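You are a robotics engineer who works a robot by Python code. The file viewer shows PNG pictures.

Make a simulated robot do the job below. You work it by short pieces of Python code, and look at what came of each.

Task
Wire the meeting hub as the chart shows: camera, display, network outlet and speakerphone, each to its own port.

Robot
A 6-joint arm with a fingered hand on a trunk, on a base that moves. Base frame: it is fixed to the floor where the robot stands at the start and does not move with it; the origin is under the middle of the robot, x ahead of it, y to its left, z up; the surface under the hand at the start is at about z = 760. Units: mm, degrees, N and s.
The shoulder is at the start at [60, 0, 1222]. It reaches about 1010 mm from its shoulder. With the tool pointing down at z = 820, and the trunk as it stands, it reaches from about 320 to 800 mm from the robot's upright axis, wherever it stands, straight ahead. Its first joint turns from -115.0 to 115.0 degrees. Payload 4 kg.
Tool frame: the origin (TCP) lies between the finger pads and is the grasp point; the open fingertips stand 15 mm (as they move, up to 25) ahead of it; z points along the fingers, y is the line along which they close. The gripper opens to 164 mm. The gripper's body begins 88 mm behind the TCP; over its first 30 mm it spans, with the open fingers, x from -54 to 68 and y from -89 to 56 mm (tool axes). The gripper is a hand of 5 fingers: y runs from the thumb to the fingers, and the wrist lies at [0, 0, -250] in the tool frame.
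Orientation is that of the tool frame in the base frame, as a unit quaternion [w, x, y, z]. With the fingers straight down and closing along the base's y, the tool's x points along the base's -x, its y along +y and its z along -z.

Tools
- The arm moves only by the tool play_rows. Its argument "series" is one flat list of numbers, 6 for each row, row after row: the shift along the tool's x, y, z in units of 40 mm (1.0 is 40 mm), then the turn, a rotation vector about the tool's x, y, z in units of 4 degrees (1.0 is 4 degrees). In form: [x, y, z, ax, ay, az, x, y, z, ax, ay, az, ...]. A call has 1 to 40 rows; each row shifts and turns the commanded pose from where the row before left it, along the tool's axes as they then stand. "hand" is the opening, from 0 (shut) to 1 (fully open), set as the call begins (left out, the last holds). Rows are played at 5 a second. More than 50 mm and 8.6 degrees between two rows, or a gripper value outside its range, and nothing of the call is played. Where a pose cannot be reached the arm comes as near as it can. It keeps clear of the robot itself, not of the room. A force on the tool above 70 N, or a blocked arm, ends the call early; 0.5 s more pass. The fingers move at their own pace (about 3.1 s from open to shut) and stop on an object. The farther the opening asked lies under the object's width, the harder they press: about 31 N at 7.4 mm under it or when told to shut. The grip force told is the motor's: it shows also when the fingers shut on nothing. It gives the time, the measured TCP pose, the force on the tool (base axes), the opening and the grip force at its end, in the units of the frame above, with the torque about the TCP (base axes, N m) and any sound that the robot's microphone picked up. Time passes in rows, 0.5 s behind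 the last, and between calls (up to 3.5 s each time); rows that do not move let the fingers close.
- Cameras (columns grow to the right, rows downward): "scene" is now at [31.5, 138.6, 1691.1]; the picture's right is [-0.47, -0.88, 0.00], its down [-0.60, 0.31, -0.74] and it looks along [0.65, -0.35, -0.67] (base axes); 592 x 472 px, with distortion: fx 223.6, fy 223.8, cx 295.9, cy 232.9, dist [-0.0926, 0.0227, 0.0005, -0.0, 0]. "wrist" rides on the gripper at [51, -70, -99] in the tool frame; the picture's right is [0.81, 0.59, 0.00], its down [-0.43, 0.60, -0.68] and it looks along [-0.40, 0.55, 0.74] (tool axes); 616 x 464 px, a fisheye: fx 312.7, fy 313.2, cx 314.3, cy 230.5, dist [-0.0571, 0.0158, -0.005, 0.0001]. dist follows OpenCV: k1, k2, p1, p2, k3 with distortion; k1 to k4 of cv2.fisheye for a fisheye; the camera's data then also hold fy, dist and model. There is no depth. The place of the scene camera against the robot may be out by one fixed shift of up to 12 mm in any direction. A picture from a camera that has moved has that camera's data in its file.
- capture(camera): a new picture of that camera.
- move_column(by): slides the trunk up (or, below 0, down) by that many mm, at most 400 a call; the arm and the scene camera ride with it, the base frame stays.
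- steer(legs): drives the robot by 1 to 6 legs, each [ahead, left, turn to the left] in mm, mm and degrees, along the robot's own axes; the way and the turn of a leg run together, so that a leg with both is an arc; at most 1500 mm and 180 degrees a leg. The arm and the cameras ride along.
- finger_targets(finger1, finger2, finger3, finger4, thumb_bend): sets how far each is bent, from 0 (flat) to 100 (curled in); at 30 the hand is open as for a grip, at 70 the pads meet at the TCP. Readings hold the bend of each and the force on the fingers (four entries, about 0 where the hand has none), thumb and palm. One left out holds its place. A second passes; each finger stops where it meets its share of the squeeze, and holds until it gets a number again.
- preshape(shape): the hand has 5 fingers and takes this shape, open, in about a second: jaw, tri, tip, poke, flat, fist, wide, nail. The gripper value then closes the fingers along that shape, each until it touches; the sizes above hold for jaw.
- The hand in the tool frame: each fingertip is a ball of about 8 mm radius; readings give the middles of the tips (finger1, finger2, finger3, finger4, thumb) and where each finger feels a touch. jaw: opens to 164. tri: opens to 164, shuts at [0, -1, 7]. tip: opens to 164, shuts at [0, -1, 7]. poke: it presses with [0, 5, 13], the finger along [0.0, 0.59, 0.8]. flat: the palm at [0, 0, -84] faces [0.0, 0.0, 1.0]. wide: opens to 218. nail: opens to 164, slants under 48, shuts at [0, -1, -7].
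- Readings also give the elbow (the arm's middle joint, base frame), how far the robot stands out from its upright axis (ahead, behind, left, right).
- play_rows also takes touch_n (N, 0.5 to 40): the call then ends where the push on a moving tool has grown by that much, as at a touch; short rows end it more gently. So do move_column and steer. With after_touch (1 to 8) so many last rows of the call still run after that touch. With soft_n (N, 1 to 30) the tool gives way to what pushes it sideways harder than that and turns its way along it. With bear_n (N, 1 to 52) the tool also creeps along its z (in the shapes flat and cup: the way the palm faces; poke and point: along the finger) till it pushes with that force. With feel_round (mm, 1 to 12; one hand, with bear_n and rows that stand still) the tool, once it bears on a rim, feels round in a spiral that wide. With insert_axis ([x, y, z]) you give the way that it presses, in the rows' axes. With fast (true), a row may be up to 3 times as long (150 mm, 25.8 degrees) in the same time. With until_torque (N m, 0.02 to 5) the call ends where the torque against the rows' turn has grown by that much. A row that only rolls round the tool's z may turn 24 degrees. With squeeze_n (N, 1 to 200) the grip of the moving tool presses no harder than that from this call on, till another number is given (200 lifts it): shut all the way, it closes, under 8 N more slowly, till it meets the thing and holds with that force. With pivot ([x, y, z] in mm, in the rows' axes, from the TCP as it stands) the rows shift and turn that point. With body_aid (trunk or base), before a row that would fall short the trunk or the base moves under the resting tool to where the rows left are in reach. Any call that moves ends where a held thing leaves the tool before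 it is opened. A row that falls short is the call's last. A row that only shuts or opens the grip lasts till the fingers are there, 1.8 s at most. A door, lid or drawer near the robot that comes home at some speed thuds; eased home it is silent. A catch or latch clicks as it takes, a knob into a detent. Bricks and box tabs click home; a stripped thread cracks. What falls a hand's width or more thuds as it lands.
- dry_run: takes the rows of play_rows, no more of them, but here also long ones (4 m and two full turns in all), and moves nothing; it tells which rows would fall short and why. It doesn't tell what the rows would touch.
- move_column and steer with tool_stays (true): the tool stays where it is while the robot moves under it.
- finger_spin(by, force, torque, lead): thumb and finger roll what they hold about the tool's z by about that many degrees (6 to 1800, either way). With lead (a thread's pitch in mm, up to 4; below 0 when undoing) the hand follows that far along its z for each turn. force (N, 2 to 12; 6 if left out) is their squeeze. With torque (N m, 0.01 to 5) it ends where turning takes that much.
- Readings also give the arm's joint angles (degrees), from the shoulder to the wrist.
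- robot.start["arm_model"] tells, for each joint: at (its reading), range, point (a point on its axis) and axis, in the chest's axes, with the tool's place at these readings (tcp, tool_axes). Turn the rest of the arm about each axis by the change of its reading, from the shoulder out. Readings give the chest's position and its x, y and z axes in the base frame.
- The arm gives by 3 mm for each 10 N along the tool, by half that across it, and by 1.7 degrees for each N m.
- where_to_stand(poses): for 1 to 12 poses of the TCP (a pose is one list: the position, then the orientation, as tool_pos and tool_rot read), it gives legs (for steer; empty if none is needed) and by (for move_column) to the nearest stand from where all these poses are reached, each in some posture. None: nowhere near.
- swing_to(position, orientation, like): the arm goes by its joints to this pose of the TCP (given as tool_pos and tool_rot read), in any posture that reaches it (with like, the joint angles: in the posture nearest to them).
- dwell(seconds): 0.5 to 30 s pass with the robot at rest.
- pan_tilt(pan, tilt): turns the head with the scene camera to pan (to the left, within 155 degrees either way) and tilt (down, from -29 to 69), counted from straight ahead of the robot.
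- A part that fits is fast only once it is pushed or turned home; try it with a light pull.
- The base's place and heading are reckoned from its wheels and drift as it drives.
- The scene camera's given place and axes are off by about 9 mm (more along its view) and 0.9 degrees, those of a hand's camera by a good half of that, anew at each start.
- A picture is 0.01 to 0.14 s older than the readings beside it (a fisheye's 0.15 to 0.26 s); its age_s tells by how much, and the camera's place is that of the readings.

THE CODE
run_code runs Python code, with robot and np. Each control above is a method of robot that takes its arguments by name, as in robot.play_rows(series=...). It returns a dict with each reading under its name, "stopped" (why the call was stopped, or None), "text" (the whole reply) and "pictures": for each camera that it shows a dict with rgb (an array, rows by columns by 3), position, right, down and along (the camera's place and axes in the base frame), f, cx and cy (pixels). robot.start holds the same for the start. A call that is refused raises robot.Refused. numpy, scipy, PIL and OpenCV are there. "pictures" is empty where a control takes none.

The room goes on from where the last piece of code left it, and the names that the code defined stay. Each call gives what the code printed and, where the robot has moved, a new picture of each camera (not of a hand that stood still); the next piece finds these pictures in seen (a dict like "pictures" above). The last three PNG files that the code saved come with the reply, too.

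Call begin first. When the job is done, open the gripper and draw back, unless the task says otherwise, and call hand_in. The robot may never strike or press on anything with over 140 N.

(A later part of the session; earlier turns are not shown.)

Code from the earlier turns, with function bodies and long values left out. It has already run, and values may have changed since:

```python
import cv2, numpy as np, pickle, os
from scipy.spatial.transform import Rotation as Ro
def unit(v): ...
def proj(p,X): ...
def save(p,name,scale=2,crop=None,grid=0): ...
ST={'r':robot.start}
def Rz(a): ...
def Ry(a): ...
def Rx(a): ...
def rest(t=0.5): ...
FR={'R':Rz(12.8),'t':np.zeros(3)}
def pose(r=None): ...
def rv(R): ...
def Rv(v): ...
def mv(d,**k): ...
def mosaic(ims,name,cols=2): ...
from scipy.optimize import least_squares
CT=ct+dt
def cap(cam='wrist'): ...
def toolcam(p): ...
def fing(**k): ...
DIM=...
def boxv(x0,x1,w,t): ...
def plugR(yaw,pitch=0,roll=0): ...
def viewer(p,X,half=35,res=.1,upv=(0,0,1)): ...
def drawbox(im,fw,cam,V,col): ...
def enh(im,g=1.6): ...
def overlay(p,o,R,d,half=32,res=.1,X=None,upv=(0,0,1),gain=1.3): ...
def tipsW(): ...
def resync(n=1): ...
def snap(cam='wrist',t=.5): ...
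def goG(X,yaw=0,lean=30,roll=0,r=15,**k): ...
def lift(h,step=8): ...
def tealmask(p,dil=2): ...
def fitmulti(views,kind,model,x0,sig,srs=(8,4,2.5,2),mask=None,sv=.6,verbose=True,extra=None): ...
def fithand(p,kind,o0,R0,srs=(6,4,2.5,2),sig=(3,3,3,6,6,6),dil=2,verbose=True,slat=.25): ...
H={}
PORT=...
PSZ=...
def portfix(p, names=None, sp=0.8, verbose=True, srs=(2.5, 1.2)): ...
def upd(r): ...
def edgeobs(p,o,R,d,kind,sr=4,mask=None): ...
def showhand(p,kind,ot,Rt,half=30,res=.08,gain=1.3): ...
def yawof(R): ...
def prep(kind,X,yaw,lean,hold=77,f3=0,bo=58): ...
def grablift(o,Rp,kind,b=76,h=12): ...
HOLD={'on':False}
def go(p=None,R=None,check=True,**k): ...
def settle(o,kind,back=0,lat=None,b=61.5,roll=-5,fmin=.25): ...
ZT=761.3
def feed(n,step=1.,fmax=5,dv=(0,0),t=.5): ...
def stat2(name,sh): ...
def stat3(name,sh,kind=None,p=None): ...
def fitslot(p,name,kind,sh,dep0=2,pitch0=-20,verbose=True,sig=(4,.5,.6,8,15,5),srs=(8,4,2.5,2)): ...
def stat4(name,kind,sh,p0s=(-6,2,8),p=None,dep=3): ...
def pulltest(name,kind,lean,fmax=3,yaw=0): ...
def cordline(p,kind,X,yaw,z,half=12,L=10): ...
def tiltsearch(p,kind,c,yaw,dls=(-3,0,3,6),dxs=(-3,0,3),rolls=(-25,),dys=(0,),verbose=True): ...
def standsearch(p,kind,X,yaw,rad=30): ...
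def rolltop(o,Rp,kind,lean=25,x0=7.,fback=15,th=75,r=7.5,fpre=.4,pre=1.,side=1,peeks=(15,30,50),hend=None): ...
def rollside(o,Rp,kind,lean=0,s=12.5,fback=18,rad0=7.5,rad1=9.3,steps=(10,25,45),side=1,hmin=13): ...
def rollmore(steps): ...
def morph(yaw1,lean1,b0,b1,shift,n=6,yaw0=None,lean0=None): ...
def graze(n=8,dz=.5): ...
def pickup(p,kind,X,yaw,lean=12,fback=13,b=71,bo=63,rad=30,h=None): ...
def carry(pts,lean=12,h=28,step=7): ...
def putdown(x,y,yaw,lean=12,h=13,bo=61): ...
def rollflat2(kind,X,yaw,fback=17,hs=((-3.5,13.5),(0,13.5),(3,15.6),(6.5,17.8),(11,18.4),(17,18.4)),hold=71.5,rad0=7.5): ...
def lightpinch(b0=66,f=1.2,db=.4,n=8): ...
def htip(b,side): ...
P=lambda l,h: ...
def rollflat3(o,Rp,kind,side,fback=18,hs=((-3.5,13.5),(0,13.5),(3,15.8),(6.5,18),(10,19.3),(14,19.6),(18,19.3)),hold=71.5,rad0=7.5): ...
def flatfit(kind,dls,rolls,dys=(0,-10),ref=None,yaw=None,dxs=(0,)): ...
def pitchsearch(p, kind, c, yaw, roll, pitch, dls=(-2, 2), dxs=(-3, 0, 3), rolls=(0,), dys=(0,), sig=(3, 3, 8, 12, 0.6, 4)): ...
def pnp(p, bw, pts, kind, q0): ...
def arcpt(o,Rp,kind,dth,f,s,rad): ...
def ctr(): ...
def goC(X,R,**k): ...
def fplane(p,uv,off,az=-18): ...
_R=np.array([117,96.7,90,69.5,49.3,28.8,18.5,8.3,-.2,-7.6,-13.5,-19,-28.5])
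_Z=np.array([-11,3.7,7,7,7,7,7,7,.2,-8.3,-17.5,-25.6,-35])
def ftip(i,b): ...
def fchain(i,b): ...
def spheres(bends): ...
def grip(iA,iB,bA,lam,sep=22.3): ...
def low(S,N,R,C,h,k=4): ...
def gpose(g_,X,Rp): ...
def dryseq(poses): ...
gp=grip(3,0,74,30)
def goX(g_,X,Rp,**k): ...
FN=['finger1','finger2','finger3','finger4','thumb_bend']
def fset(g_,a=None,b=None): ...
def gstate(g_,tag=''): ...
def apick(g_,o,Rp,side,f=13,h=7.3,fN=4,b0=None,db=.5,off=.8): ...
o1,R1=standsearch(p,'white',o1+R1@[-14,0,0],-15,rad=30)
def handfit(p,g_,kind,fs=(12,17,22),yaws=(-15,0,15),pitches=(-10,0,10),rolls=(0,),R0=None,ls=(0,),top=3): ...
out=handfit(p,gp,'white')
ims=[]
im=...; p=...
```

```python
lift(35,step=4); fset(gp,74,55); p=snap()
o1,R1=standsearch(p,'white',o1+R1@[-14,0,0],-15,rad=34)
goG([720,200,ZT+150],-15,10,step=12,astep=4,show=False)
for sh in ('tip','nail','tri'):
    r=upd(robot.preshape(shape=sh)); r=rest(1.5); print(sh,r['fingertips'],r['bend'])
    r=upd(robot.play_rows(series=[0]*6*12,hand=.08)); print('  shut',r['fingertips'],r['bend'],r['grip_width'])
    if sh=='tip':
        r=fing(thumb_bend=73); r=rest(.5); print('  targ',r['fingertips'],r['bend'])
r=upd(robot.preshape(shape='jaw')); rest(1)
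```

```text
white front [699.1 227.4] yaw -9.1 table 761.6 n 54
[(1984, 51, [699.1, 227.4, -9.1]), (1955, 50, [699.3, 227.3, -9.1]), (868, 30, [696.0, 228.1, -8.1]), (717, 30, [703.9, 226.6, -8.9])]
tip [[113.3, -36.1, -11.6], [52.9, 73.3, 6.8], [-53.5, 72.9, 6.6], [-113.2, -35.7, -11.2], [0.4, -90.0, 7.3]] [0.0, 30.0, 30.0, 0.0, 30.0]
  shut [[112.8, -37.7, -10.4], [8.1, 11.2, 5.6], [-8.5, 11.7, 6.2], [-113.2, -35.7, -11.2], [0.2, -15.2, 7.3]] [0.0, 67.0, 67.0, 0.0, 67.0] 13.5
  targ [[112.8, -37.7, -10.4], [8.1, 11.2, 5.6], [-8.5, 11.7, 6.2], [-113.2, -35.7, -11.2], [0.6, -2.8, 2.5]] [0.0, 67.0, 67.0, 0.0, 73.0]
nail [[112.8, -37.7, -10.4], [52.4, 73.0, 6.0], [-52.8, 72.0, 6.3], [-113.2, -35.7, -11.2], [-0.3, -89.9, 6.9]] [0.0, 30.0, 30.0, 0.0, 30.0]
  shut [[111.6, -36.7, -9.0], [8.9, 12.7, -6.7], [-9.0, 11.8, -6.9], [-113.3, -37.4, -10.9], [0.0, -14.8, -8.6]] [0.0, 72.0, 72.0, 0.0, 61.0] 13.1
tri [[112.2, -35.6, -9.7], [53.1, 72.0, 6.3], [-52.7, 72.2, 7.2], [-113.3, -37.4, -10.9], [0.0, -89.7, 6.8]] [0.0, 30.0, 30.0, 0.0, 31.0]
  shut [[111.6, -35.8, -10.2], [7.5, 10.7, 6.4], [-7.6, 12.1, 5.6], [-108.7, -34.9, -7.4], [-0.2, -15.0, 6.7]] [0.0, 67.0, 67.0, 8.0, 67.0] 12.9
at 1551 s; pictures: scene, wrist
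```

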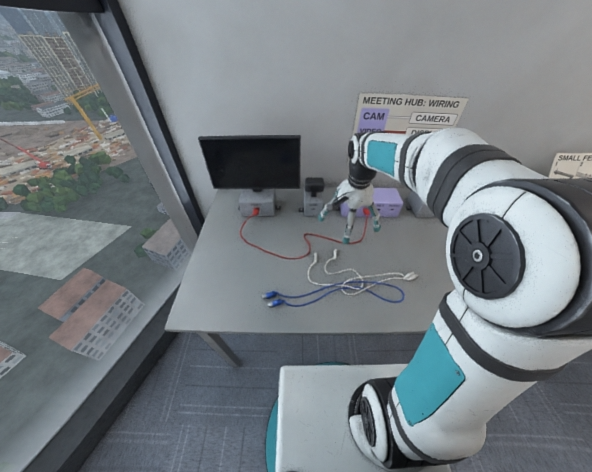

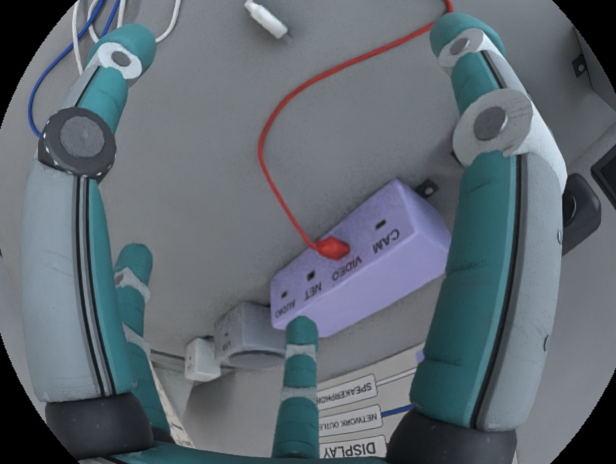

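```python
def bends(g_,b=None):
    B_=[0,0,0,0,0]; iA,iB=g_['iA'],g_['iB']; back=[k for k in range(5) if (k-iA)%5 in (1,4) and (k-iB)%5 in (1,4)][0]
    B_[back]=100; B_[iA]=g_['bA']; B_[iB]=g_['bB'] if b is None else b; return B_
def report(iA,iB,bA,lam):
    g_=grip(iA,iB,bA,lam); S,N=spheres(bends(g_)); Rin=g_['M'].T; side=1 if Rin[1,2]<0 else -1; g_['side']=side
    W=(S[:,:3]-g_['C'])@Rin.T; fr=[k for k,b in enumerate(bends(g_)) if b==0]
    print(iA,iB,bA,lam,'side',side,'bB',round(g_['bB'],1),'pick',low(S,N,Rx(90*side)@Rin,g_['C'],8,3),'\n     ins',low(S,N,Rin,g_['C'],43.3,3),'cam',(Rin@(CT-g_['C'])).round(0),[W[N==f'f{k+1}.tip'][0].round(0).tolist() for k in fr])
    return g_
for lam in (25,35):
    for bA in (74.5,75.5): g_=report(0,2,bA,lam)
report(4,2,75,30)
gA=report(0,2,75.3,30); yaw=yawof(R1); Rpk=Rz(yaw)@Rx(90); Xp=o1+Rz(yaw)@[-13,0,0]; Xp[2]=ZT+10
print(dryseq([gpose(gA,Xp+[0,0,120],Rpk),gpose(gA,Xp,Rpk),gpose(gA,Xp+[0,0,50],Rpk),gpose(gA,[760,200,830],np.eye(3)),gpose(gA,PORT['CAM']+[-40,0,0],np.eye(3)),gpose(gA,PORT['CAM']+[-12,0,0],np.eye(3))]))
print(ST['r']['joint angles'])
```

```text
0 2 74.5 25 side 1 bB 63.8 pick [('f3.tip', -0.0), ('f1.tip', 0.0), ('f1.2', 0.7)] 
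     ins [('f3.1', 3.7), ('f3.0', 8.2), ('f3.2', 11.1)] cam [-37.  55. 113.] [[86.0, 73.0, -23.0], [69.0, 22.0, 104.0]]
0 2 75.5 25 side 1 bB 63.4 pick [('f1.2', -0.7), ('f3.tip', 0.0), ('f1.tip', 0.0)] 
     ins [('f3.1', 7.7), ('f3.2', 12.5), ('f3.0', 13.5)] cam [-38.  44. 118.] [[86.0, 74.0, -16.0], [69.0, 13.0, 106.0]]
0 2 74.5 35 side 1 bB 63.8 pick [('f1.2', -0.2), ('f3.tip', -0.0), ('f1.tip', 0.0)] 
     ins [('f3.1', 3.7), ('f3.0', 8.2), ('f3.2', 11.1)] cam [-45.  48. 113.] [[74.0, 86.0, -23.0], [64.0, 33.0, 104.0]]
0 2 75.5 35 side 1 bB 63.4 pick [('f1.2', -2.9), ('f1.1', -1.1), ('f3.tip', 0.0)] 
     ins [('f3.1', 7.7), ('f3.2', 12.5), ('f3.0', 13.5)] cam [-44.  37. 118.] [[73.0, 87.0, -16.0], [66.0, 23.0, 106.0]]
4 2 75 30 side -1 bB 63.6 pick [('f5.2', -0.3), ('f3.tip', 0.0), ('f5.tip', 0.0)] 
     ins [('f3.1', 5.4), ('f3.0', 10.5), ('f3.2', 11.7)] cam [-29. -55. 116.] [[67.0, -23.0, 105.0], [80.0, -80.0, -19.0]]
0 2 75.3 30 side 1 bB 63.5 pick [('f1.2', -1.2), ('f3.tip', -0.0), ('f1.tip', 0.0)] 
     ins [('f3.1', 6.8), ('f3.2', 12.2), ('f3.0', 12.3)] cam [-41.  43. 117.] [[80.0, 81.0, -17.0], [67.0, 20.0, 106.0]]
14
would fall short: row 7, 8 (row 7: joint 6 at its end (1 is at the shoulder); short by 92.0 mm and 1.0 degrees; another posture of the arm reaches the last pose; with body_aid the robot looks for a place from which the rows are in reach)
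fingertips at the last pose, as now bent (base frame): [[844.0, -103.0, 881.0], [803.0, -83.0, 786.0], [876.0, -31.0, 729.0], [962.0, -21.0, 790.0], [942.0, -64.0, 883.0]]
[-2.3, 6.7, 0.0, 106.2, -3.2, 57.4, 18.5]
at 1551 s; pictures: scene, wrist
```

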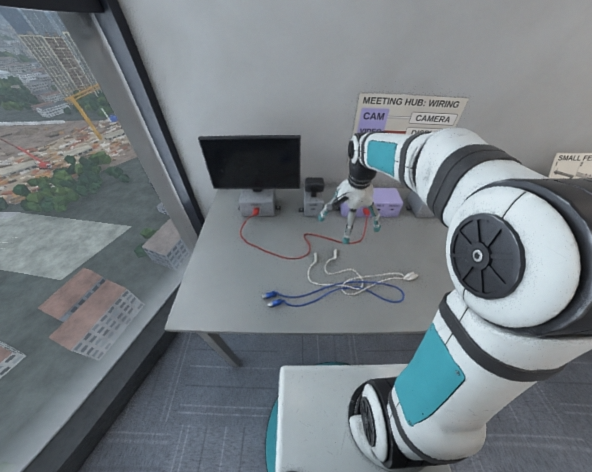

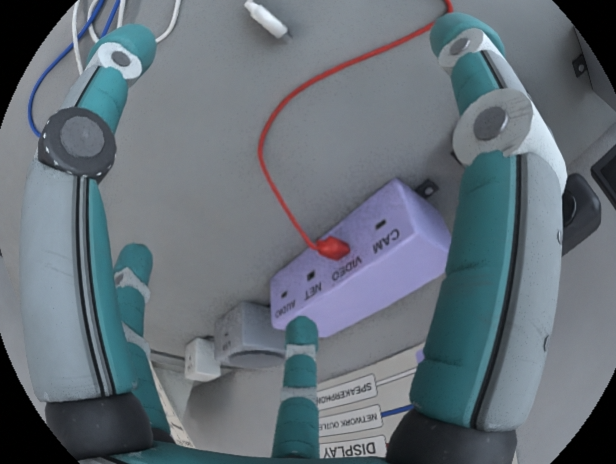

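```python
AM=robot.start['arm_model']
def FK(q):
    R_=np.eye(3); t=np.zeros(3)
    for i in range(7):
        ax=np.array(AM['axis'][i]); 
        if not ax.any(): continue
        Q=Rv(unit(ax)*(q[i]-AM['at'][i])); pt=np.array(AM['point'][i]); t=t+R_@(pt-Q@pt); R_=R_@Q
    ch=np.array(ST['r']['chest position']); Cx=np.array(ST['r']['chest axes']).T
    pb=ch+Cx@(R_@np.array(AM['tcp'])+t); Rb=Cx@R_@np.array(AM['tool_axes']).T
    return FR['R']@pb+FR['t'],FR['R']@Rb
def IK(p_,R_,q0):
    idx=[0,1,3,4,5,6]
    def res(x):
        q=np.zeros(7); q[idx]=x; a,b=FK(q); return np.r_[a-p_,4*rv(b@R_.T),.002*(x-np.array(q0)[idx])]
    s=least_squares(res,np.array(q0,float)[idx]); q=np.zeros(7); q[idx]=s.x; return q
def jpath(poses,q=None,n=12):
    q=np.array(ST['r']['joint angles']) if q is None else q; p0,R0=FK(q)
    for p1,R1_ in poses:
        d=rv(R1_@R0.T); Q=[]
        for f in np.linspace(0,1,n+1)[1:]: q=IK(p0+(p1-p0)*f,Rv(d*f)@R0,q); Q.append(q)
        Q=np.array(Q); print(q.round(0),' J7',Q[:,6].min().round(),Q[:,6].max().round(),'min|J6|',abs(Q[:,5]).min().round(),'J4max',Q[:,3].max().round()); p0,R0=p1,R1_
    return q
print(FK(ST['r']['joint angles'])[0],pose()[0])
for lam in (15,20,25):
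    gA=report(0,2,75.3,lam)
    p1,R1_=gpose(gA,Xp+[0,0,120],Rpk)
    jpath([(p1,R1_@Rz(80)),(p1,R1_),gpose(gA,Xp,Rpk),gpose(gA,Xp+[0,0,50],Rpk),gpose(gA,[760,200,830],np.eye(3)),gpose(gA,PORT['CAM']+[-12,0,0],np.eye(3))])
```

```text
[722.92 196.38 920.3 ] [723.77 196.43 919.6 ]
0 2 75.3 15 side 1 bB 63.5 pick [('f3.tip', -0.0), ('f1.tip', 0.0), ('f1.2', 0.7)] 
     ins [('f3.1', 6.8), ('f3.2', 12.2), ('f3.0', 12.3)] cam [-30.  52. 117.] [[97.0, 59.0, -17.0], [70.0, 4.0, 106.0]]
[  6.  -4.   0. 126.  29.  39. -65.]  J7 -65.0 13.0 min|J6| 39.0 J4max 126.0
[   6.   -4.    0.  126.   29.   39. -145.]  J7 -145.0 -72.0 min|J6| 39.0 J4max 126.0
[   6.    9.    0.  132.   49.   24. -168.]  J7 -168.0 -147.0 min|J6| 24.0 J4max 132.0
[   6.    3.    0.  131.   38.   30. -156.]  J7 -167.0 -156.0 min|J6| 25.0 J4max 132.0
[-27.  34.   0. 106. -73.  79. -75.]  J7 -140.0 -75.0 min|J6| 28.0 J4max 129.0
[-17.  47.   0.  88. -79.  74. -83.]  J7 -83.0 -75.0 min|J6| 74.0 J4max 105.0
0 2 75.3 20 side 1 bB 63.5 pick [('f3.tip', -0.0), ('f1.tip', 0.0), ('f1.2', 0.3)] 
     ins [('f3.1', 6.8), ('f3.2', 12.2), ('f3.0', 12.3)] cam [-34.  49. 117.] [[92.0, 67.0, -17.0], [69.0, 9.0, 106.0]]
[  6.  -6.   0. 130.  33.  34. -70.]  J7 -70.0 14.0 min|J6| 34.0 J4max 130.0
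[   6.   -6.    0.  130.   33.   34. -150.]  J7 -150.0 -77.0 min|J6| 34.0 J4max 130.0
[   6.    8.    0.  135.   61.   20. -182.]  J7 -182.0 -152.0 min|J6| 20.0 J4max 135.0
[   6.    1.    0.  134.   46.   25. -165.]  J7 -180.0 -165.0 min|J6| 21.0 J4max 135.0
[-27.  32.   0. 110. -77.  76. -74.]  J7 -146.0 -73.0 min|J6| 22.0 J4max 132.0
[-17.  45.   0.  92. -83.  70. -81.]  J7 -81.0 -74.0 min|J6| 70.0 J4max 109.0
0 2 75.3 25 side 1 bB 63.5 pick [('f1.2', -0.1), ('f3.tip', -0.0), ('f1.tip', 0.0)] 
     ins [('f3.1', 6.8), ('f3.2', 12.2), ('f3.0', 12.3)] cam [-38.  46. 117.] [[86.0, 74.0, -17.0], [68.0, 15.0, 106.0]]
[  5.  -8.   0. 133.  38.  29. -76.]  J7 -76.0 14.0 min|J6| 29.0 J4max 133.0
[   5.   -8.    0.  133.   38.   29. -156.]  J7 -156.0 -83.0 min|J6| 29.0 J4max 133.0
[   5.    7.    0.  138.   80.   18. -201.]  J7 -201.0 -158.0 min|J6| 18.0 J4max 138.0
[   5.    0.    0.  137.   57.   21. -177.]  J7 -199.0 -177.0 min|J6| 18.0 J4max 138.0
[-27.  30.   0. 114. -81.  73. -73.]  J7 -156.0 -71.0 min|J6| 16.0 J4max 135.0
[-16.  42.   0.  96. -87.  67. -79.]  J7 -79.0 -73.0 min|J6| 67.0 J4max 113.0
at 1551 s; pictures: none, as the robot has not moved
```

```python
r=upd(robot.move_column(by=-80,tool_stays=True)); print(r['stopped'],r['joint angles']); resync()
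gA=report(0,2,75.3,18)
def fall(B_): return fing(**{FN[i]:float(b) for i,b in enumerate(B_)})
B_=bends(gA,55); fall([30,30,30,0,0]); fing(finger2=100); rest(2); fall(B_); rest(1.5); print(ST['r']['fingertips'],ST['r']['finger forces'])
p1,R1_=gpose(gA,Xp+[0,0,130],Rpk)
jpath([(p1,R1_@Rz(80)),(p1,R1_),gpose(gA,Xp,Rpk),gpose(gA,Xp+[0,0,50],Rpk),gpose(gA,[760,200,830],np.eye(3)),gpose(gA,PORT['CAM']+[-12,0,0],np.eye(3))])
go(p1,R1_@Rz(80),step=10,astep=6,show=False); go(p1,R1_,step=10,astep=6,show=False)
goX(gA,Xp+[0,0,35],Rpk,step=10); p=snap(); print(ST['r']['joint angles']); gstate(gA)
o1,R1=standsearch(p,'white',o1+R1@[-14,0,0],yaw,rad=30)
mosaic([overlay(p,o1,R1,DIM['white'],28,.09)],'a.png',1)
```

```text
None [-2.4, 4.0, 0.0, 98.0, -2.9, 68.2, 17.9]
0 2 75.3 18 side 1 bB 63.5 pick [('f3.tip', 0.0), ('f1.tip', 0.0), ('f1.2', 0.5)] 
     ins [('f3.1', 6.8), ('f3.2', 12.2), ('f3.0', 12.3)] cam [-32.  50. 117.] [[94.0, 64.0, -17.0], [70.0, 7.0, 106.0]]
[[-1.0, 1.5, -0.2], [-12.9, -17.2, -46.7], [-22.8, 30.6, 6.3], [-111.7, -35.6, -10.2], [-0.1, -118.0, -13.2]] [0.1, 0.1, 0.0, 0.0, 0.0, 0.1]
[  6. -10.   0. 120.  24.  48. -59.]  J7 -59.0 13.0 min|J6| 48.0 J4max 120.0
[   6.  -10.    0.  120.   24.   48. -139.]  J7 -139.0 -65.0 min|J6| 48.0 J4max 120.0
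[   6.   -1.    0.  131.   37.   31. -155.]  J7 -155.0 -140.0 min|J6| 31.0 J4max 131.0
[   6.   -6.    0.  128.   30.   37. -147.]  J7 -154.0 -147.0 min|J6| 31.0 J4max 131.0
[-27.  25.   0. 108. -74.  79. -83.]  J7 -135.0 -83.0 min|J6| 36.0 J4max 126.0
[-17.  38.   0.  90. -79.  73. -90.]  J7 -90.0 -84.0 min|J6| 73.0 J4max 107.0
[6.1, -4.5, 0.0, 128.7, 32.5, 35.8, -149.6]
 A [-1.   1.5 -0.2] B [-22.8  30.6   6.3] sep 36.9 n [ 0.59 -0.79 -0.18] ff [0.0, 0.0, 0.0, 0.0, 0.0] h [45.2 51.2] F [ 0.1 -0.  -0.2] touch None None
white front [655.6 214.9] yaw -123.3 table 761.3 n 10
[(165, 11, [655.4, 214.5, -123.5]), (125, 8, [656.6, 216.6, -123.7]), (125, 8, [655.5, 214.8, -123.6]), (115, 6, [651.1, 210.8, -127.8])]
at 1568 s; pictures: scene, wrist, a.png
```

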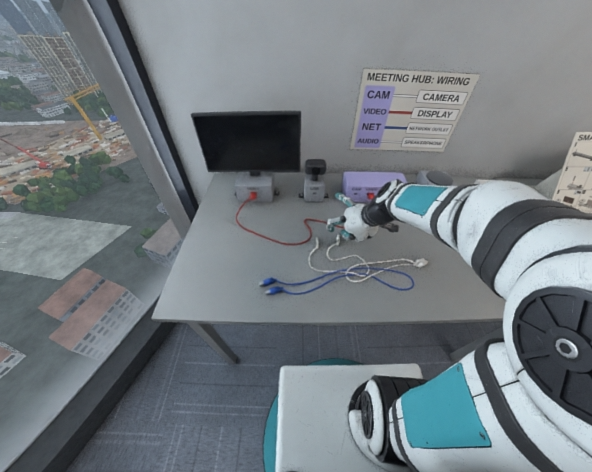

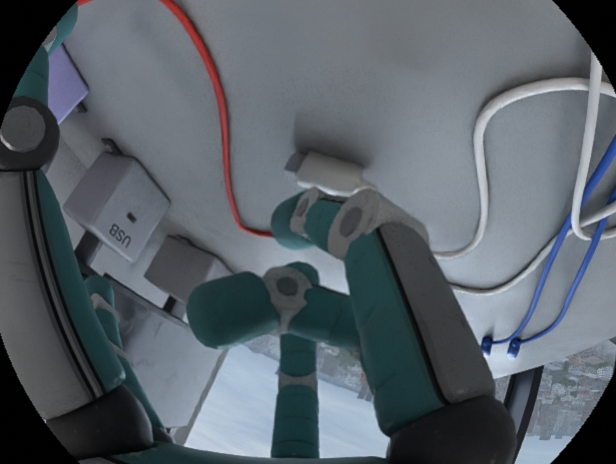

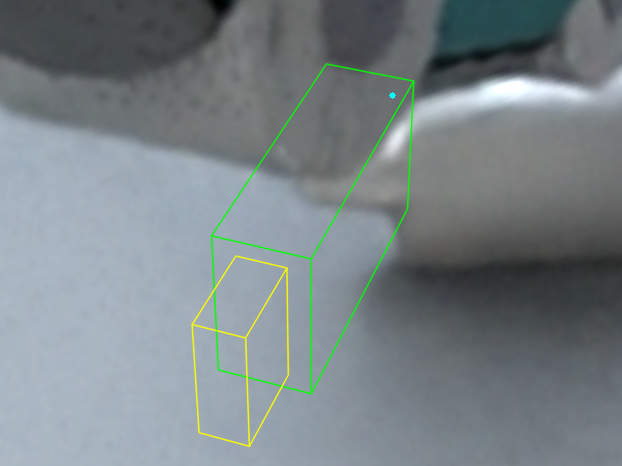

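```python
def standfit(p,kind,o,yaw,dxs=(-3,0,3),dys=(0,),verbose=True):
    d=DIM[kind]; tm=tealmask(p,2); out=[]
    m=lambda q:[(np.array([q[0],q[1],q[3]+d['W']/2]),plugR(q[2],0,90),d)]
    for dx in dxs:
      for dy in dys:
        f=np.array([o[0],o[1],0])+Rz(yaw)@[dx,dy,0]
        q,_=fitmulti([p],kind,m,[f[0],f[1],yaw,ZT],[3,3,5,.4],srs=(5,3,2),sv=.01,mask=tm,verbose=False)
        ob=edgeobs(p,*m(q)[0],kind,1.0,tm); out.append((sum(min(w[5],30) for w in ob),len(ob),q))
    out.sort(key=lambda a:-a[0])
    if verbose: print([(round(a[0]),a[1],a[2][:3].round(1).tolist()) for a in out[:4]])
    return m(out[0][2])[0][:2]
o0=np.array([699.1,227.4,ZT+7.55])
o1,R1=standfit(p,'white',o0,-9.1)
mosaic([overlay(p,o0,plugR(-9.1,0,90),DIM['white'],28,.09),overlay(p,o1,R1,DIM['white'],28,.09)],'a.png',2)
```

```text
[(631, 32, [699.5, 227.5, -7.9]), (616, 31, [699.7, 227.8, -7.5]), (342, 19, [696.8, 227.9, -8.8])]
at 1568 s; pictures: a.png
```

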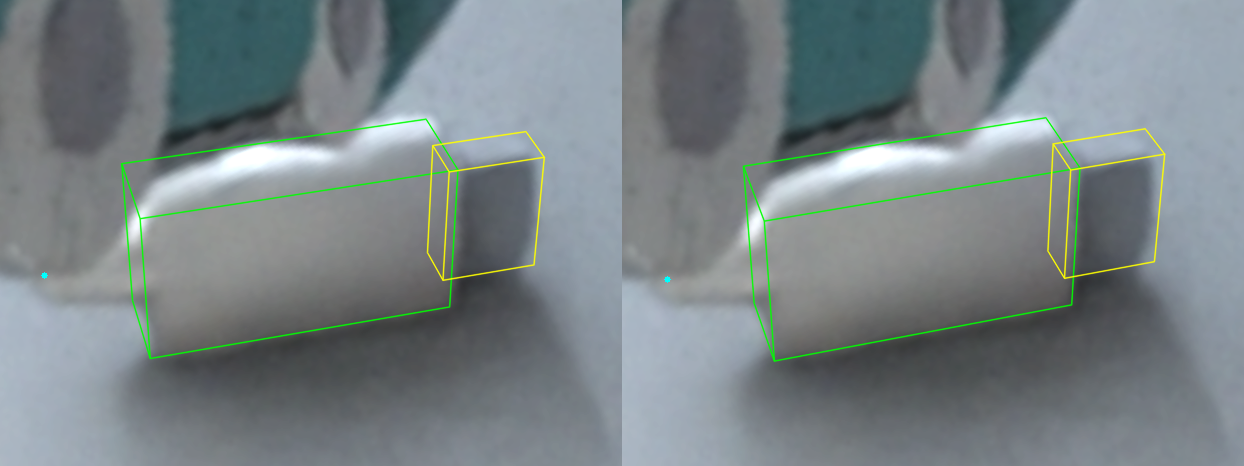

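```python
def apick(g_,o,Rp,f=13,h=10.3,over=1.7,off=1.0):
    side=g_['side']; yaw=yawof(Rp); Rpk=Rz(yaw)@Rx(90*side); nW=Rpk[:,2]; X=o+Rz(yaw)@[-f,0,0]; X[2]=ZT
    fset(g_,g_['bA'],g_['bB']-4.5)
    goX(g_,X+nW*4+[0,0,30],Rpk,step=8,astep=4); goX(g_,X+nW*4+[0,0,14],Rpk,step=3); rest(.5)
    goX(g_,X+nW*4+[0,0,h],Rpk,step=1.5); rest(.5); gstate(g_,'down')
    goX(g_,X+nW*off+[0,0,h],Rpk,step=1.2); rest(.5); gstate(g_,'side')
    e=h-(tipsW()[g_['iA'],2]-ZT)
    if abs(e)>.7: mv([0,0,np.clip(e,-1.5,1.5)*.8],step=1,show=False); rest(.5); gstate(g_,'lev')
    fset(g_,None,g_['bB']-1.8); rest(.5); gstate(g_,'near')
    g_['b']=g_['bB']+over; fset(g_,None,g_['b']); gstate(g_,'shut')
    for i in range(4): rest(.6); gstate(g_,'   ')
    g_['Rpk']=Rpk; g_['X']=X
apick(gA,o1,R1)
p=cap(); mosaic([overlay(p,o1,R1,DIM['white'],28,.09)],'a.png',1)
```

```text
down A [-1.   1.5 -0.2] B [-18.3  25.2   6. ] sep 30.0 n [ 0.58 -0.79 -0.21] ff [0.0, 0.0, 0.1, 0.0, 0.1] h [11.1 14.9] F [ 0.2 -0.1 -0.1] touch None None
side A [-1.   1.5 -0.2] B [-18.3  25.2   6. ] sep 30.0 n [ 0.58 -0.79 -0.21] ff [0.1, 0.1, 0.0, 0.1, 0.0] h [13.6 17.4] F [-0.4  0.1  0.2] touch None None
lev A [-1.   1.5 -0.2] B [-18.3  25.2   6. ] sep 30.0 n [ 0.58 -0.79 -0.21] ff [0.1, 0.1, 0.0, 0.1, 0.0] h [ 9.9 13.7] F [ 0.3  0.1 -0.1] touch None None
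near A [-1.   1.5 -0.2] B [-15.7  22.2   6.4] sep 26.2 n [ 0.56 -0.79 -0.25] ff [0.0, 0.1, 0.0, 0.0, 0.1] h [ 9.9 12. ] F [ 0.  -0.2  0.3] touch None None
shut A [-0.8 -2.   1.4] B [-11.2  15.3   8.9] sep 21.5 n [ 0.48 -0.8  -0.35] ff [5.8, 0.0, 7.2, 0.0, 0.1] h [10.5  9.6] F [-0.5  0.6  1.9] touch [-1.2, 2.9, 7.3] [-8.3, 10.9, 6.7]
    A [ 0.3 -1.6  0.4] B [-11.6  15.2   8.1] sep 22.0 n [ 0.54 -0.76 -0.35] ff [5.9, 0.0, 7.4, 0.0, 0.0] h [10.7 10.4] F [-0.5  0.8  2.6] touch [-1.7, 3.4, 6.0] [-8.2, 10.4, 5.6]
    A [ 0.3 -1.6  0.4] B [-11.6  15.2   8.1] sep 22.0 n [ 0.54 -0.76 -0.35] ff [5.9, 0.1, 7.3, 0.0, 0.0] h [10.7 10.4] F [-0.4  1.   3.3] touch [-2.0, 3.7, 5.4] [-7.2, 11.1, 6.2]
    A [ 0.3 -1.6  0.4] B [-11.6  15.2   8.1] sep 22.0 n [ 0.54 -0.76 -0.35] ff [6.0, 0.1, 7.3, 0.0, 0.0] h [10.7 10.4] F [-0.2  1.   3.2] touch [-2.4, 3.7, 5.8] [-8.2, 10.9, 6.3]
    A [ 0.3 -1.6  0.4] B [-11.6  15.2   8.1] sep 22.0 n [ 0.54 -0.76 -0.35] ff [5.9, 0.1, 7.3, 0.0, 0.0] h [10.7 10.4] F [-0.1  1.   2.9] touch [-1.8, 4.1, 6.3] [-8.3, 11.0, 5.8]
at 1581 s; pictures: scene, wrist, a.png
```

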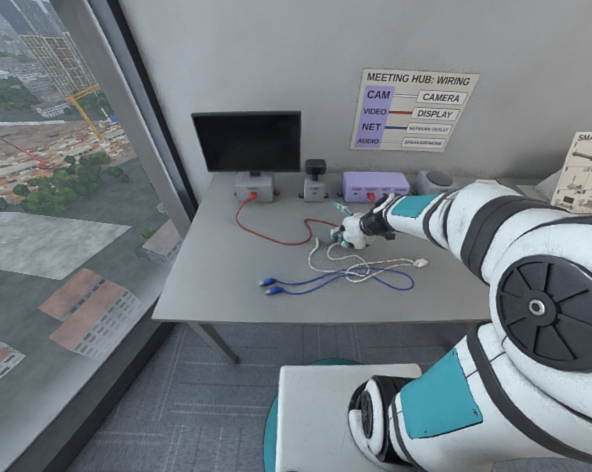

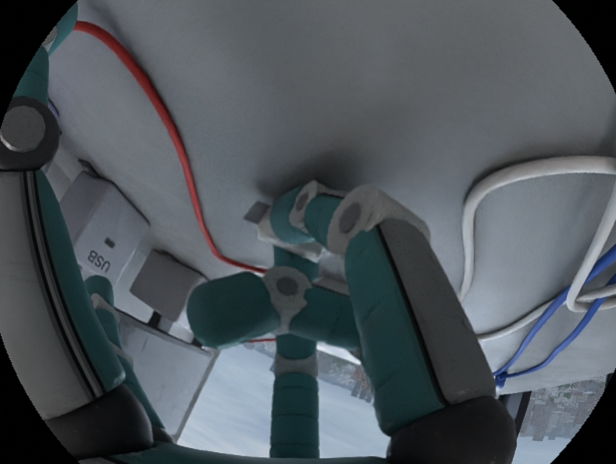

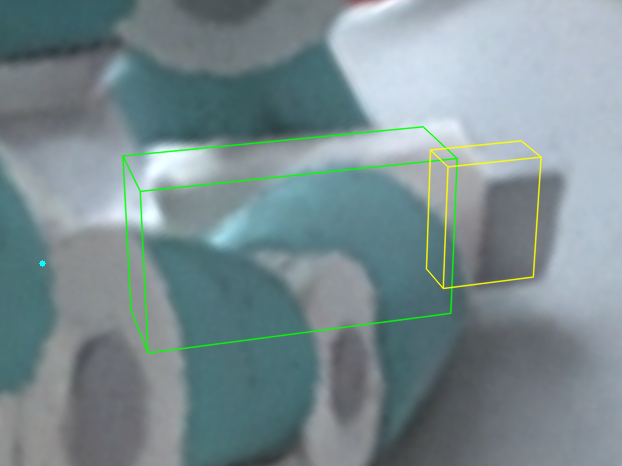

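```python
for i in range(4):
    r=mv([0,0,3],step=1,show=False); rest(.6); gstate(gA,i)
p=cap(); im,fw,bw=viewer(p,ctr(),28,.07); mosaic([enh(im,1.2)],'a.png',1)
```

```text
0 A [ 1.3 -1.1  1.3] B [-10.5  14.8   7.3] sep 20.7 n [ 0.57 -0.77 -0.29] ff [5.7, 0.0, 5.7, 0.1, 0.0] h [11.4 12.4] F [ 0.3  0.1 -0.2] touch [-1.5, 3.0, 5.0] [-7.5, 10.7, 6.0]
1 A [ 1.3 -1.1  1.3] B [-10.5  14.8   7.3] sep 20.7 n [ 0.57 -0.77 -0.29] ff [5.7, 0.0, 5.7, 0.0, 0.0] h [13.8 14.8] F [0.4 0.3 0.1] touch [-2.5, 2.6, 4.5] [-6.6, 10.9, 6.3]
2 A [ 1.3 -1.1  1.3] B [-10.5  14.8   7.3] sep 20.7 n [ 0.57 -0.77 -0.29] ff [5.6, 0.0, 5.7, 0.0, 0.0] h [16.2 17.2] F [ 0.  -0.5  0. ] touch [-1.6, 3.5, 4.8] [-6.8, 10.6, 5.7]
3 A [ 1.3 -1.1  1.3] B [-10.5  14.8   7.3] sep 20.7 n [ 0.57 -0.77 -0.29] ff [5.6, 0.1, 5.8, 0.1, 0.0] h [20.5 21.5] F [ 0.1  0.3 -0.4] touch [-1.5, 2.3, 4.3] [-7.1, 11.0, 6.1]
at 1587 s; pictures: scene, wrist, a.png
```

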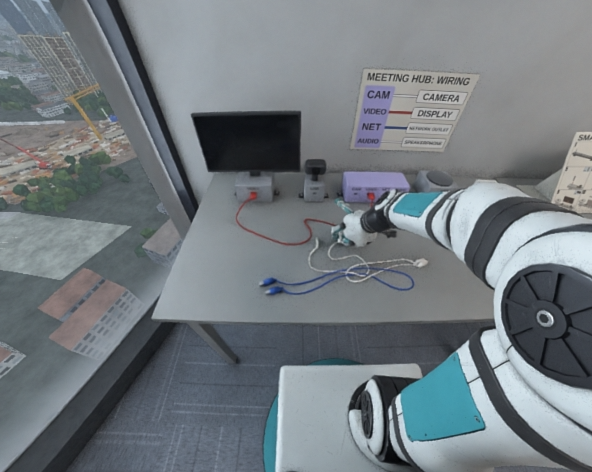

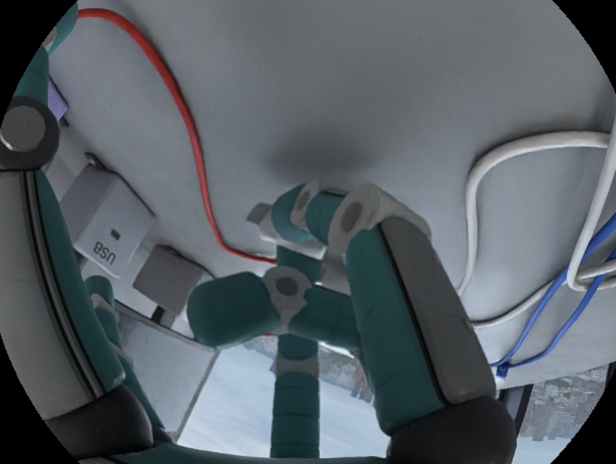

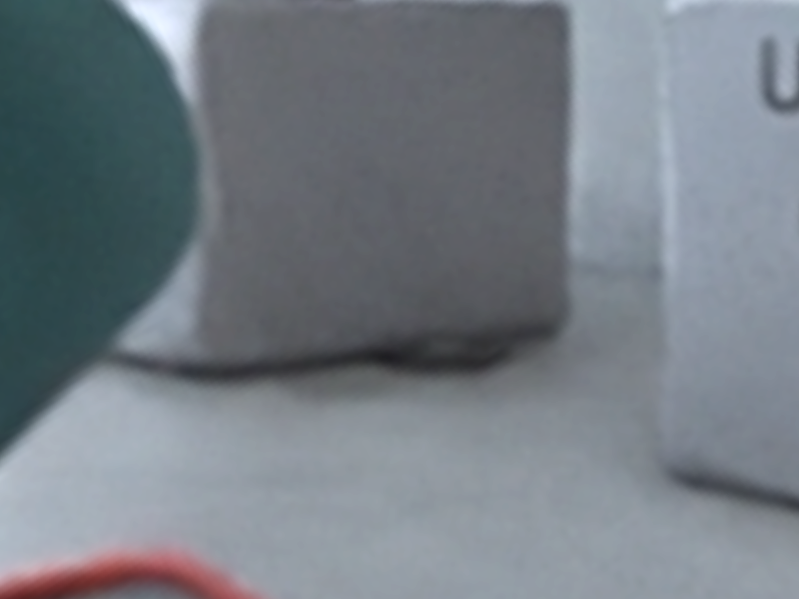

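```python
CUR={'g':gA}
def ctr():
    T=tipsW(); g_=CUR['g']; return (T[g_['iA']]+T[g_['iB']])/2
def held(g_):
    ff=ST['r']['finger forces']; return min(ff[g_['iA']],ff[g_['iB']])>1.5
BOX={'hub':([883,-56,ZT],[965,173,841]),'cambase':([883.5,267,ZT],[950,332,841]),'camhead':([897,260,872],[945,333,912]),'neck':([905,290,ZT],[930,310,880]),
     'disp':([883,460,ZT],[970,600,841]),'screen':([905,345,858],[935,720,1100]),'spk':([882,-250,ZT],[975,-153,850]),'lan':([882,-460,ZT],[960,-370,845]),'wall':([1005,-900,0],[1100,900,2000]),'desk':([414,-530,700],[1005,750,ZT])}
def clear(g_,p_,R_,k=4,b=None):
    S,N=spheres(b or bends(g_)); W=p_+S[:,:3]@R_.T; out=[]
    for nm,(lo,hi) in BOX.items():
        d=np.maximum(np.array(lo)-W,W-np.array(hi)); dist=np.linalg.norm(np.maximum(d,0),axis=1)+np.minimum(d.max(1),0)-S[:,3]; i=dist.argmin(); out.append((round(float(dist[i]),1),nm,str(N[i])))
    return sorted(out)[:k]
print(clear(gA,*gpose(gA,PORT['CAM']+[-16,0,0],np.eye(3)),k=6))
HOLD['on']=True
goX(gA,gA['X']+[5,0,55],gA['Rpk'],step=3); rest(.5); gstate(gA,'up')
for X,yw,ro in (([715,215,ZT+65],-9,60),([740,200,ZT+70],-7,30),([765,180,ZT+75],-4,0)):
    print(clear(gA,*gpose(gA,X,Rz(yw)@Rx(ro)),k=2))
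    goX(gA,X,Rz(yw)@Rx(ro),step=3,astep=2); rest(.5); gstate(gA,ro)
    if not held(gA): break
print(ST['r']['joint angles'])
p=cap(); im,fw,bw=viewer(p,ctr()+[8,0,0],28,.07,upv=(1,0,0)); mosaic([enh(im,1.2)],'a.png',1)
```

```text
[(0.0, 'hub', 'f2.tip'), (6.8, 'desk', 'f3.1'), (13.3, 'cambase', 'f4.0'), (24.6, 'camhead', 'body'), (35.8, 'wall', 'f4.tip'), (38.0, 'neck', 'body')]
up A [ 1.  -2.   0.7] B [-10.5  14.8   7.3] sep 21.4 n [ 0.54 -0.78 -0.31] ff [5.8, 0.0, 5.6, 0.0, 0.0] h [53.2 53.5] F [ 0.2 -0.2 -0.4] touch [-1.2, 3.3, 5.1] [-7.3, 10.6, 5.9]
[(51.4, 'desk', 'f3.tip'), (70.5, 'cambase', 'f4.tip')]
60 A [ 1.  -2.   0.7] B [-10.5  14.8   7.3] sep 21.4 n [ 0.54 -0.78 -0.31] ff [5.7, 0.0, 5.8, 0.0, 0.1] h [70.6 60.2] F [ 0.  -0.1 -0.3] touch [-0.5, 3.3, 5.3] [-6.3, 10.7, 6.7]
[(37.8, 'cambase', 'f4.tip'), (51.4, 'desk', 'f3.2')]
30 A [ 1.  -2.   0.7] B [-10.5  14.8   7.3] sep 21.4 n [ 0.54 -0.78 -0.31] ff [5.7, 0.0, 5.8, 0.1, 0.0] h [82.2 63.9] F [-0.2  0.1  0. ] touch [-2.2, 3.0, 4.8] [-5.7, 10.8, 5.6]
[(26.3, 'cambase', 'f4.2'), (38.5, 'desk', 'f3.1')]
0 A [ 1.  -2.   0.7] B [-10.5  14.8   7.3] sep 21.4 n [ 0.54 -0.78 -0.31] ff [5.7, 0.0, 5.8, 0.0, 0.2] h [89.4 68. ] F [ 0.1  0.2 -0.4] touch [-1.6, 2.7, 5.1] [-5.9, 11.2, 5.8]
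[-24.3, 25.1, 0.0, 105.9, -72.8, 80.7, -84.4]
at 1603 s; pictures: scene, wrist, a.png
```

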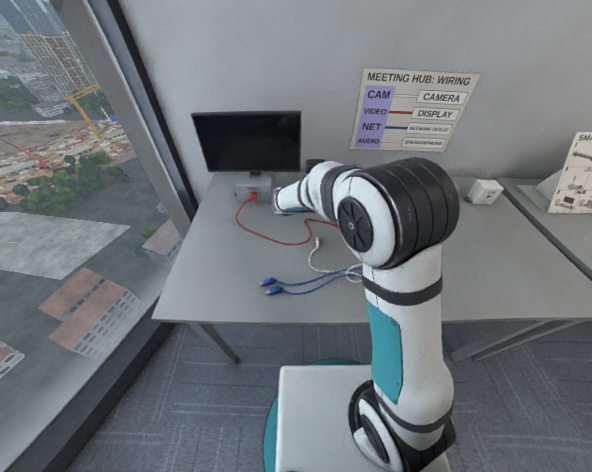

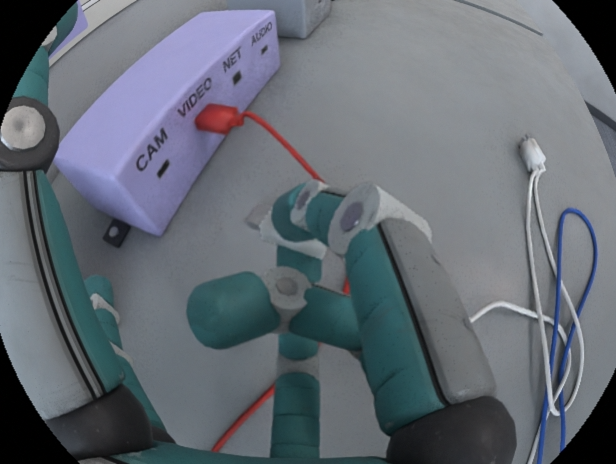

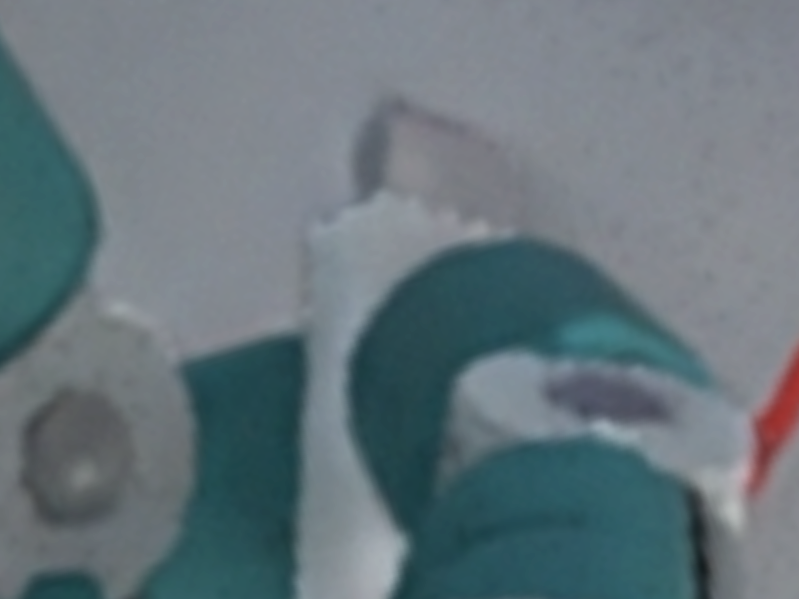

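```python
_R[-1]=-22.5; _Z[-1]=-45; _R[-2]=-17; _Z[-2]=-27
print(clear(gA,*gpose(gA,PORT['CAM']+[-16,0,0],np.eye(3)),k=4))
for X in ([800,146,ZT+65],[835,144,ZT+52]):
    print(clear(gA,*gpose(gA,X,np.eye(3)),k=3))
    goX(gA,X,np.eye(3),step=3,astep=2,touch_n=3); rest(.5); gstate(gA,X)
p=cap(); save(p,'b.png',2)
out=handfit(p,gA,'white',fs=(13,16),yaws=(-8,4),pitches=(-6,4),ls=(-2,2))
mosaic([showhand(p,'white',o[2],o[3],24,.07) for o in (out[0],out[5])],'a.png',2)
```

```text
[(6.8, 'desk', 'f3.1'), (7.5, 'hub', 'f3.tip'), (13.3, 'cambase', 'f4.0'), (24.6, 'camhead', 'body')]
[(28.3, 'cambase', 'f4.1'), (28.5, 'desk', 'f3.1'), (29.1, 'hub', 'f4.tip')]
[800, 146, 826.3] A [ 1.  -2.   0.7] B [-10.5  14.8   7.3] sep 21.4 n [ 0.54 -0.78 -0.31] ff [5.7, 0.1, 5.8, 0.0, 0.0] h [79.3 57.9] F [-0.4  0.2 -0.1] touch [-1.8, 3.3, 5.0] [-6.5, 11.2, 5.4]
[(15.5, 'desk', 'f3.1'), (17.4, 'cambase', 'f4.0'), (27.1, 'hub', 'f4.tip')]
[835, 144, 813.3] A [ 1.  -2.   0.7] B [-10.5  14.8   7.3] sep 21.4 n [ 0.54 -0.78 -0.31] ff [5.7, 0.1, 5.9, 0.0, 0.0] h [66.1 44.7] F [-0.4  0.3 -0.1] touch [-0.8, 3.5, 5.2] [-5.8, 11.2, 6.5]
318 18 ypr [0.1 2.5 3.2] A [-11.3   0.4   5.1] B [-10.7  -0.5 -16.3]
303 17 ypr [0.2 1.1 3.8] A [-14.2   3.7  12. ] B [-14.1   2.6  -9.4]
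287 16 ypr [0.3 2.1 5.6] A [-13.9   3.6  10.9] B [-13.5   1.8 -10.4]
at 1610 s; pictures: scene, wrist, b.png, a.png
```

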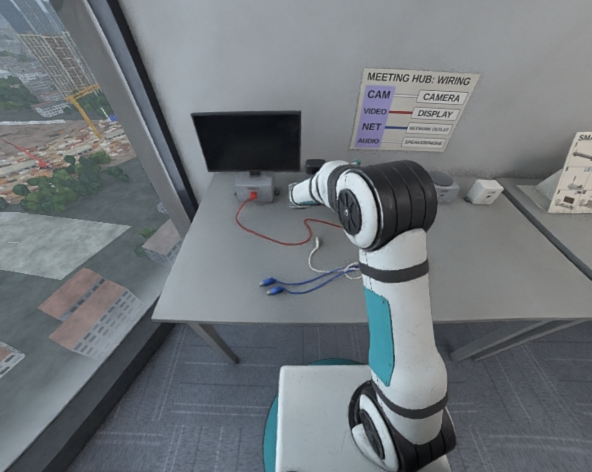

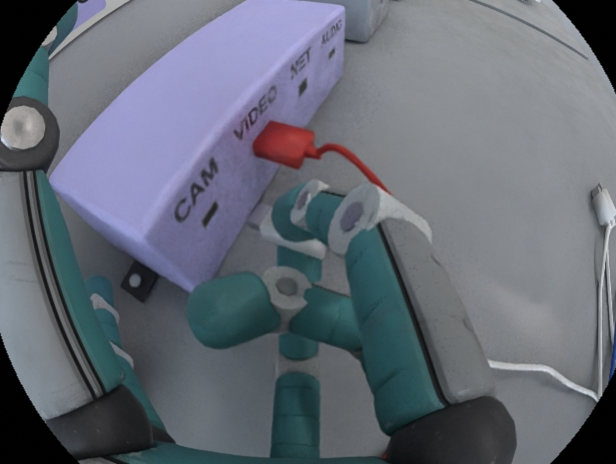

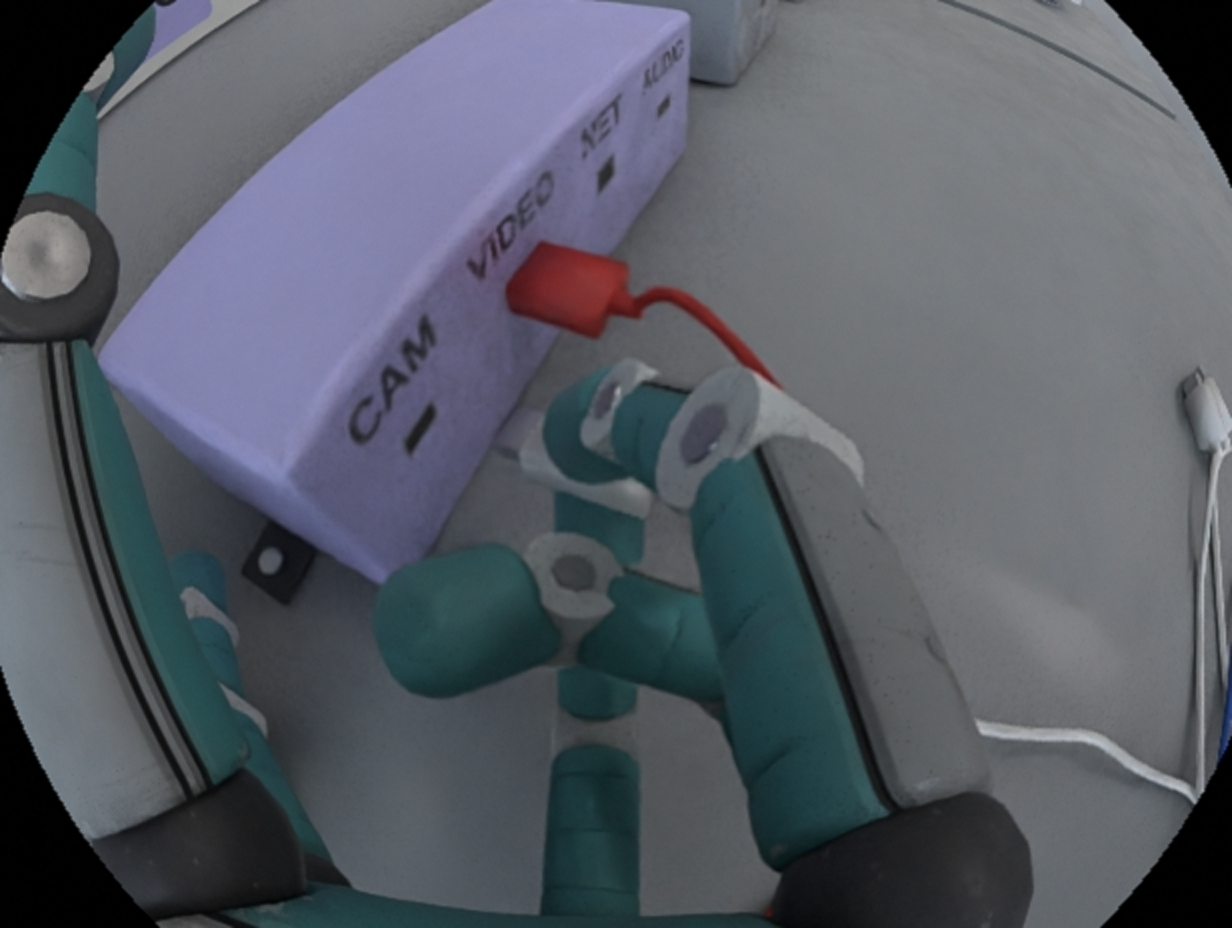

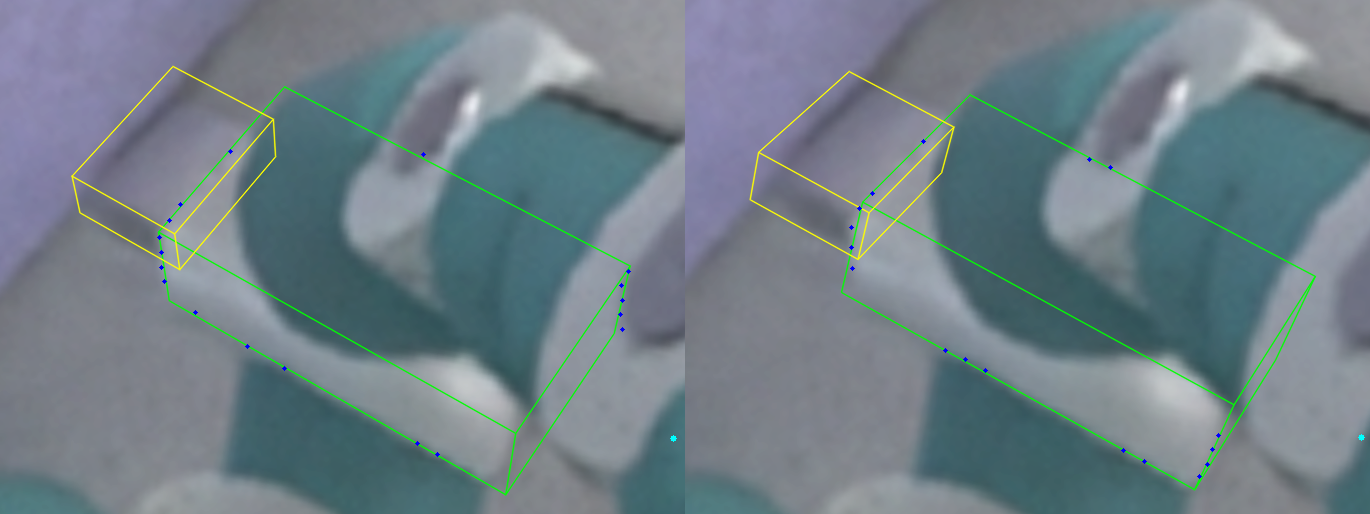

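```python
def fmask(p,g_,grow=1.0):
    m=tealmask(p,1).astype(np.uint8); tc=toolcam(p); t=np.array(p['read']['fingertips']); B_=bends(g_)
    for i in (g_['iA'],B_.index(100)):
        Q=fchain(i,B_[i]); Q=Q+np.outer([0,.4,.8,1],t[i]-Q[-1]); rad=[13,12,10,8]
        for k in range(3):
            for f in np.linspace(0,1,8):
                X=Q[k]*(1-f)+Q[k+1]*f; uv=proj(tc,X[None])[0]; r_=(rad[k]*(1-f)+rad[k+1]*f+grow)*313/np.linalg.norm(X-tc['position'])
                if np.isfinite(uv).all() and abs(uv).max()<2000: cv2.circle(m,(int(uv[0]),int(uv[1])),int(r_),1,-1)
    return m.astype(bool)
def gfit(p,g_,kind,q0=None,verbose=True,sig=(3,3,.4,8,4,4),srs=(5,3,2)):
    t=np.array(p['read']['fingertips']); mid=(t[g_['iA']]+t[g_['iB']])/2; tc=toolcam(p); d=DIM[kind]; mk=fmask(p,g_)
    def m(q):
        R_=g_['M']@Rz(q[3])@Ry(q[4])@Rx(q[5]); return [(mid+R_@q[:3],R_,d)]
    q0=np.array(g_.get('q',[14,-2.5*g_['side'],0,0,0,0]) if q0 is None else q0,float); q0[2]=0; q0[4:]*=.5
    q,_=fitmulti([tc],kind,m,q0,sig,srs=srs,sv=.01,mask=mk,verbose=False)
    o,R_,_=m(q)[0]; n=len(edgeobs(tc,o,R_,d,kind,1.0,mk)); g_['q']=q; H.update(kind=kind,o=o,R=R_)
    if verbose: print('q',q.round(1),'n',n,'world ypr',Ro.from_matrix(p['tR']@R_).as_euler('ZYX',degrees=True).round(1))
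    return q
def portview(p,name,kind,sh=np.zeros(3),half=20,res=.05,gain=1.4,draw=True):
    d=DIM[kind]; o=p['tp']+p['tR']@H['o']; R_=p['tR']@H['R']; X=PORT[name]+sh
    im,fw,bw=viewer(p,(o+X)/2,half,res,upv=(1,0,0)); im=enh(im,gain).copy()
    if draw:
        drawbox(im,fw,p['position'],o+boxv(0,d['tl'],d['tw'],d['tt'])@R_.T,(255,255,0)); drawbox(im,fw,p['position'],o+boxv(-d['L'],0,d['W'],d['T'])@R_.T,(0,255,0))
        w,h=np.array(PSZ[name])-.6; V=X+np.array([[0,a*w/2,b*h/2] for a,b in((1,1),(1,-1),(-1,-1),(-1,1))]); cv2.polylines(im,[fw(V).round().astype(np.int32)],True,(255,0,0),1)
    return im
gfit(p,gA,'white'); sh=portfix(p,['CAM']); print(sh)
def tipW(p=None):
    tp,tR=pose() if p is None else (p['tp'],p['tR']); return tp+tR@(H['o']+H['R']@[DIM[H['kind']]['tl'],0,0])
print(tipW(p)-PORT['CAM'])
mv(PORT['CAM']+[-7,0,2]-tipW(),step=2,touch_n=2,show=False); p=snap(); gstate(gA)
gfit(p,gA,'white'); sh=portfix(p,['CAM']); print(sh, tipW(p)-PORT['CAM'])
mosaic([portview(p,'CAM','white',draw=False),portview(p,'CAM','white')],'a.png',2)
```

```text
q [13.5 -2.5  0.   0.6  0.9  3.3] n 19 world ypr [0.5 0.7 3.2]
port shift [-0.72  0.25 -0.86] sd [0.38 0.26 0.6 ] {('CAM', 'h'): 14, ('CAM', 'v'): 6} med 0.15
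[-0.72  0.25 -0.86]
[-26.26  -2.74  11.66]
 A [ 1.  -2.   0.7] B [-10.5  14.8   7.3] sep 21.4 n [ 0.54 -0.78 -0.31] ff [5.9, 0.0, 5.9, 0.1, 0.0] h [56.2 34.8] F [-0.   0.1 -0.2] touch [-1.1, 3.2, 5.1] [-5.7, 10.9, 5.8]
q [13.5 -2.5  0.   0.3  4.   4.6] n 25 world ypr [0.1 3.8 4.5]
port shift [-0.03 -0.2  -0.62] sd [0.33 0.3  0.62] {('CAM', 'h'): 11, ('CAM', 'v'): 6} med 0.18
[-0.03 -0.2  -0.62] [-6.26 -0.57  0.52]
at 1614 s; pictures: scene, wrist, a.png
```

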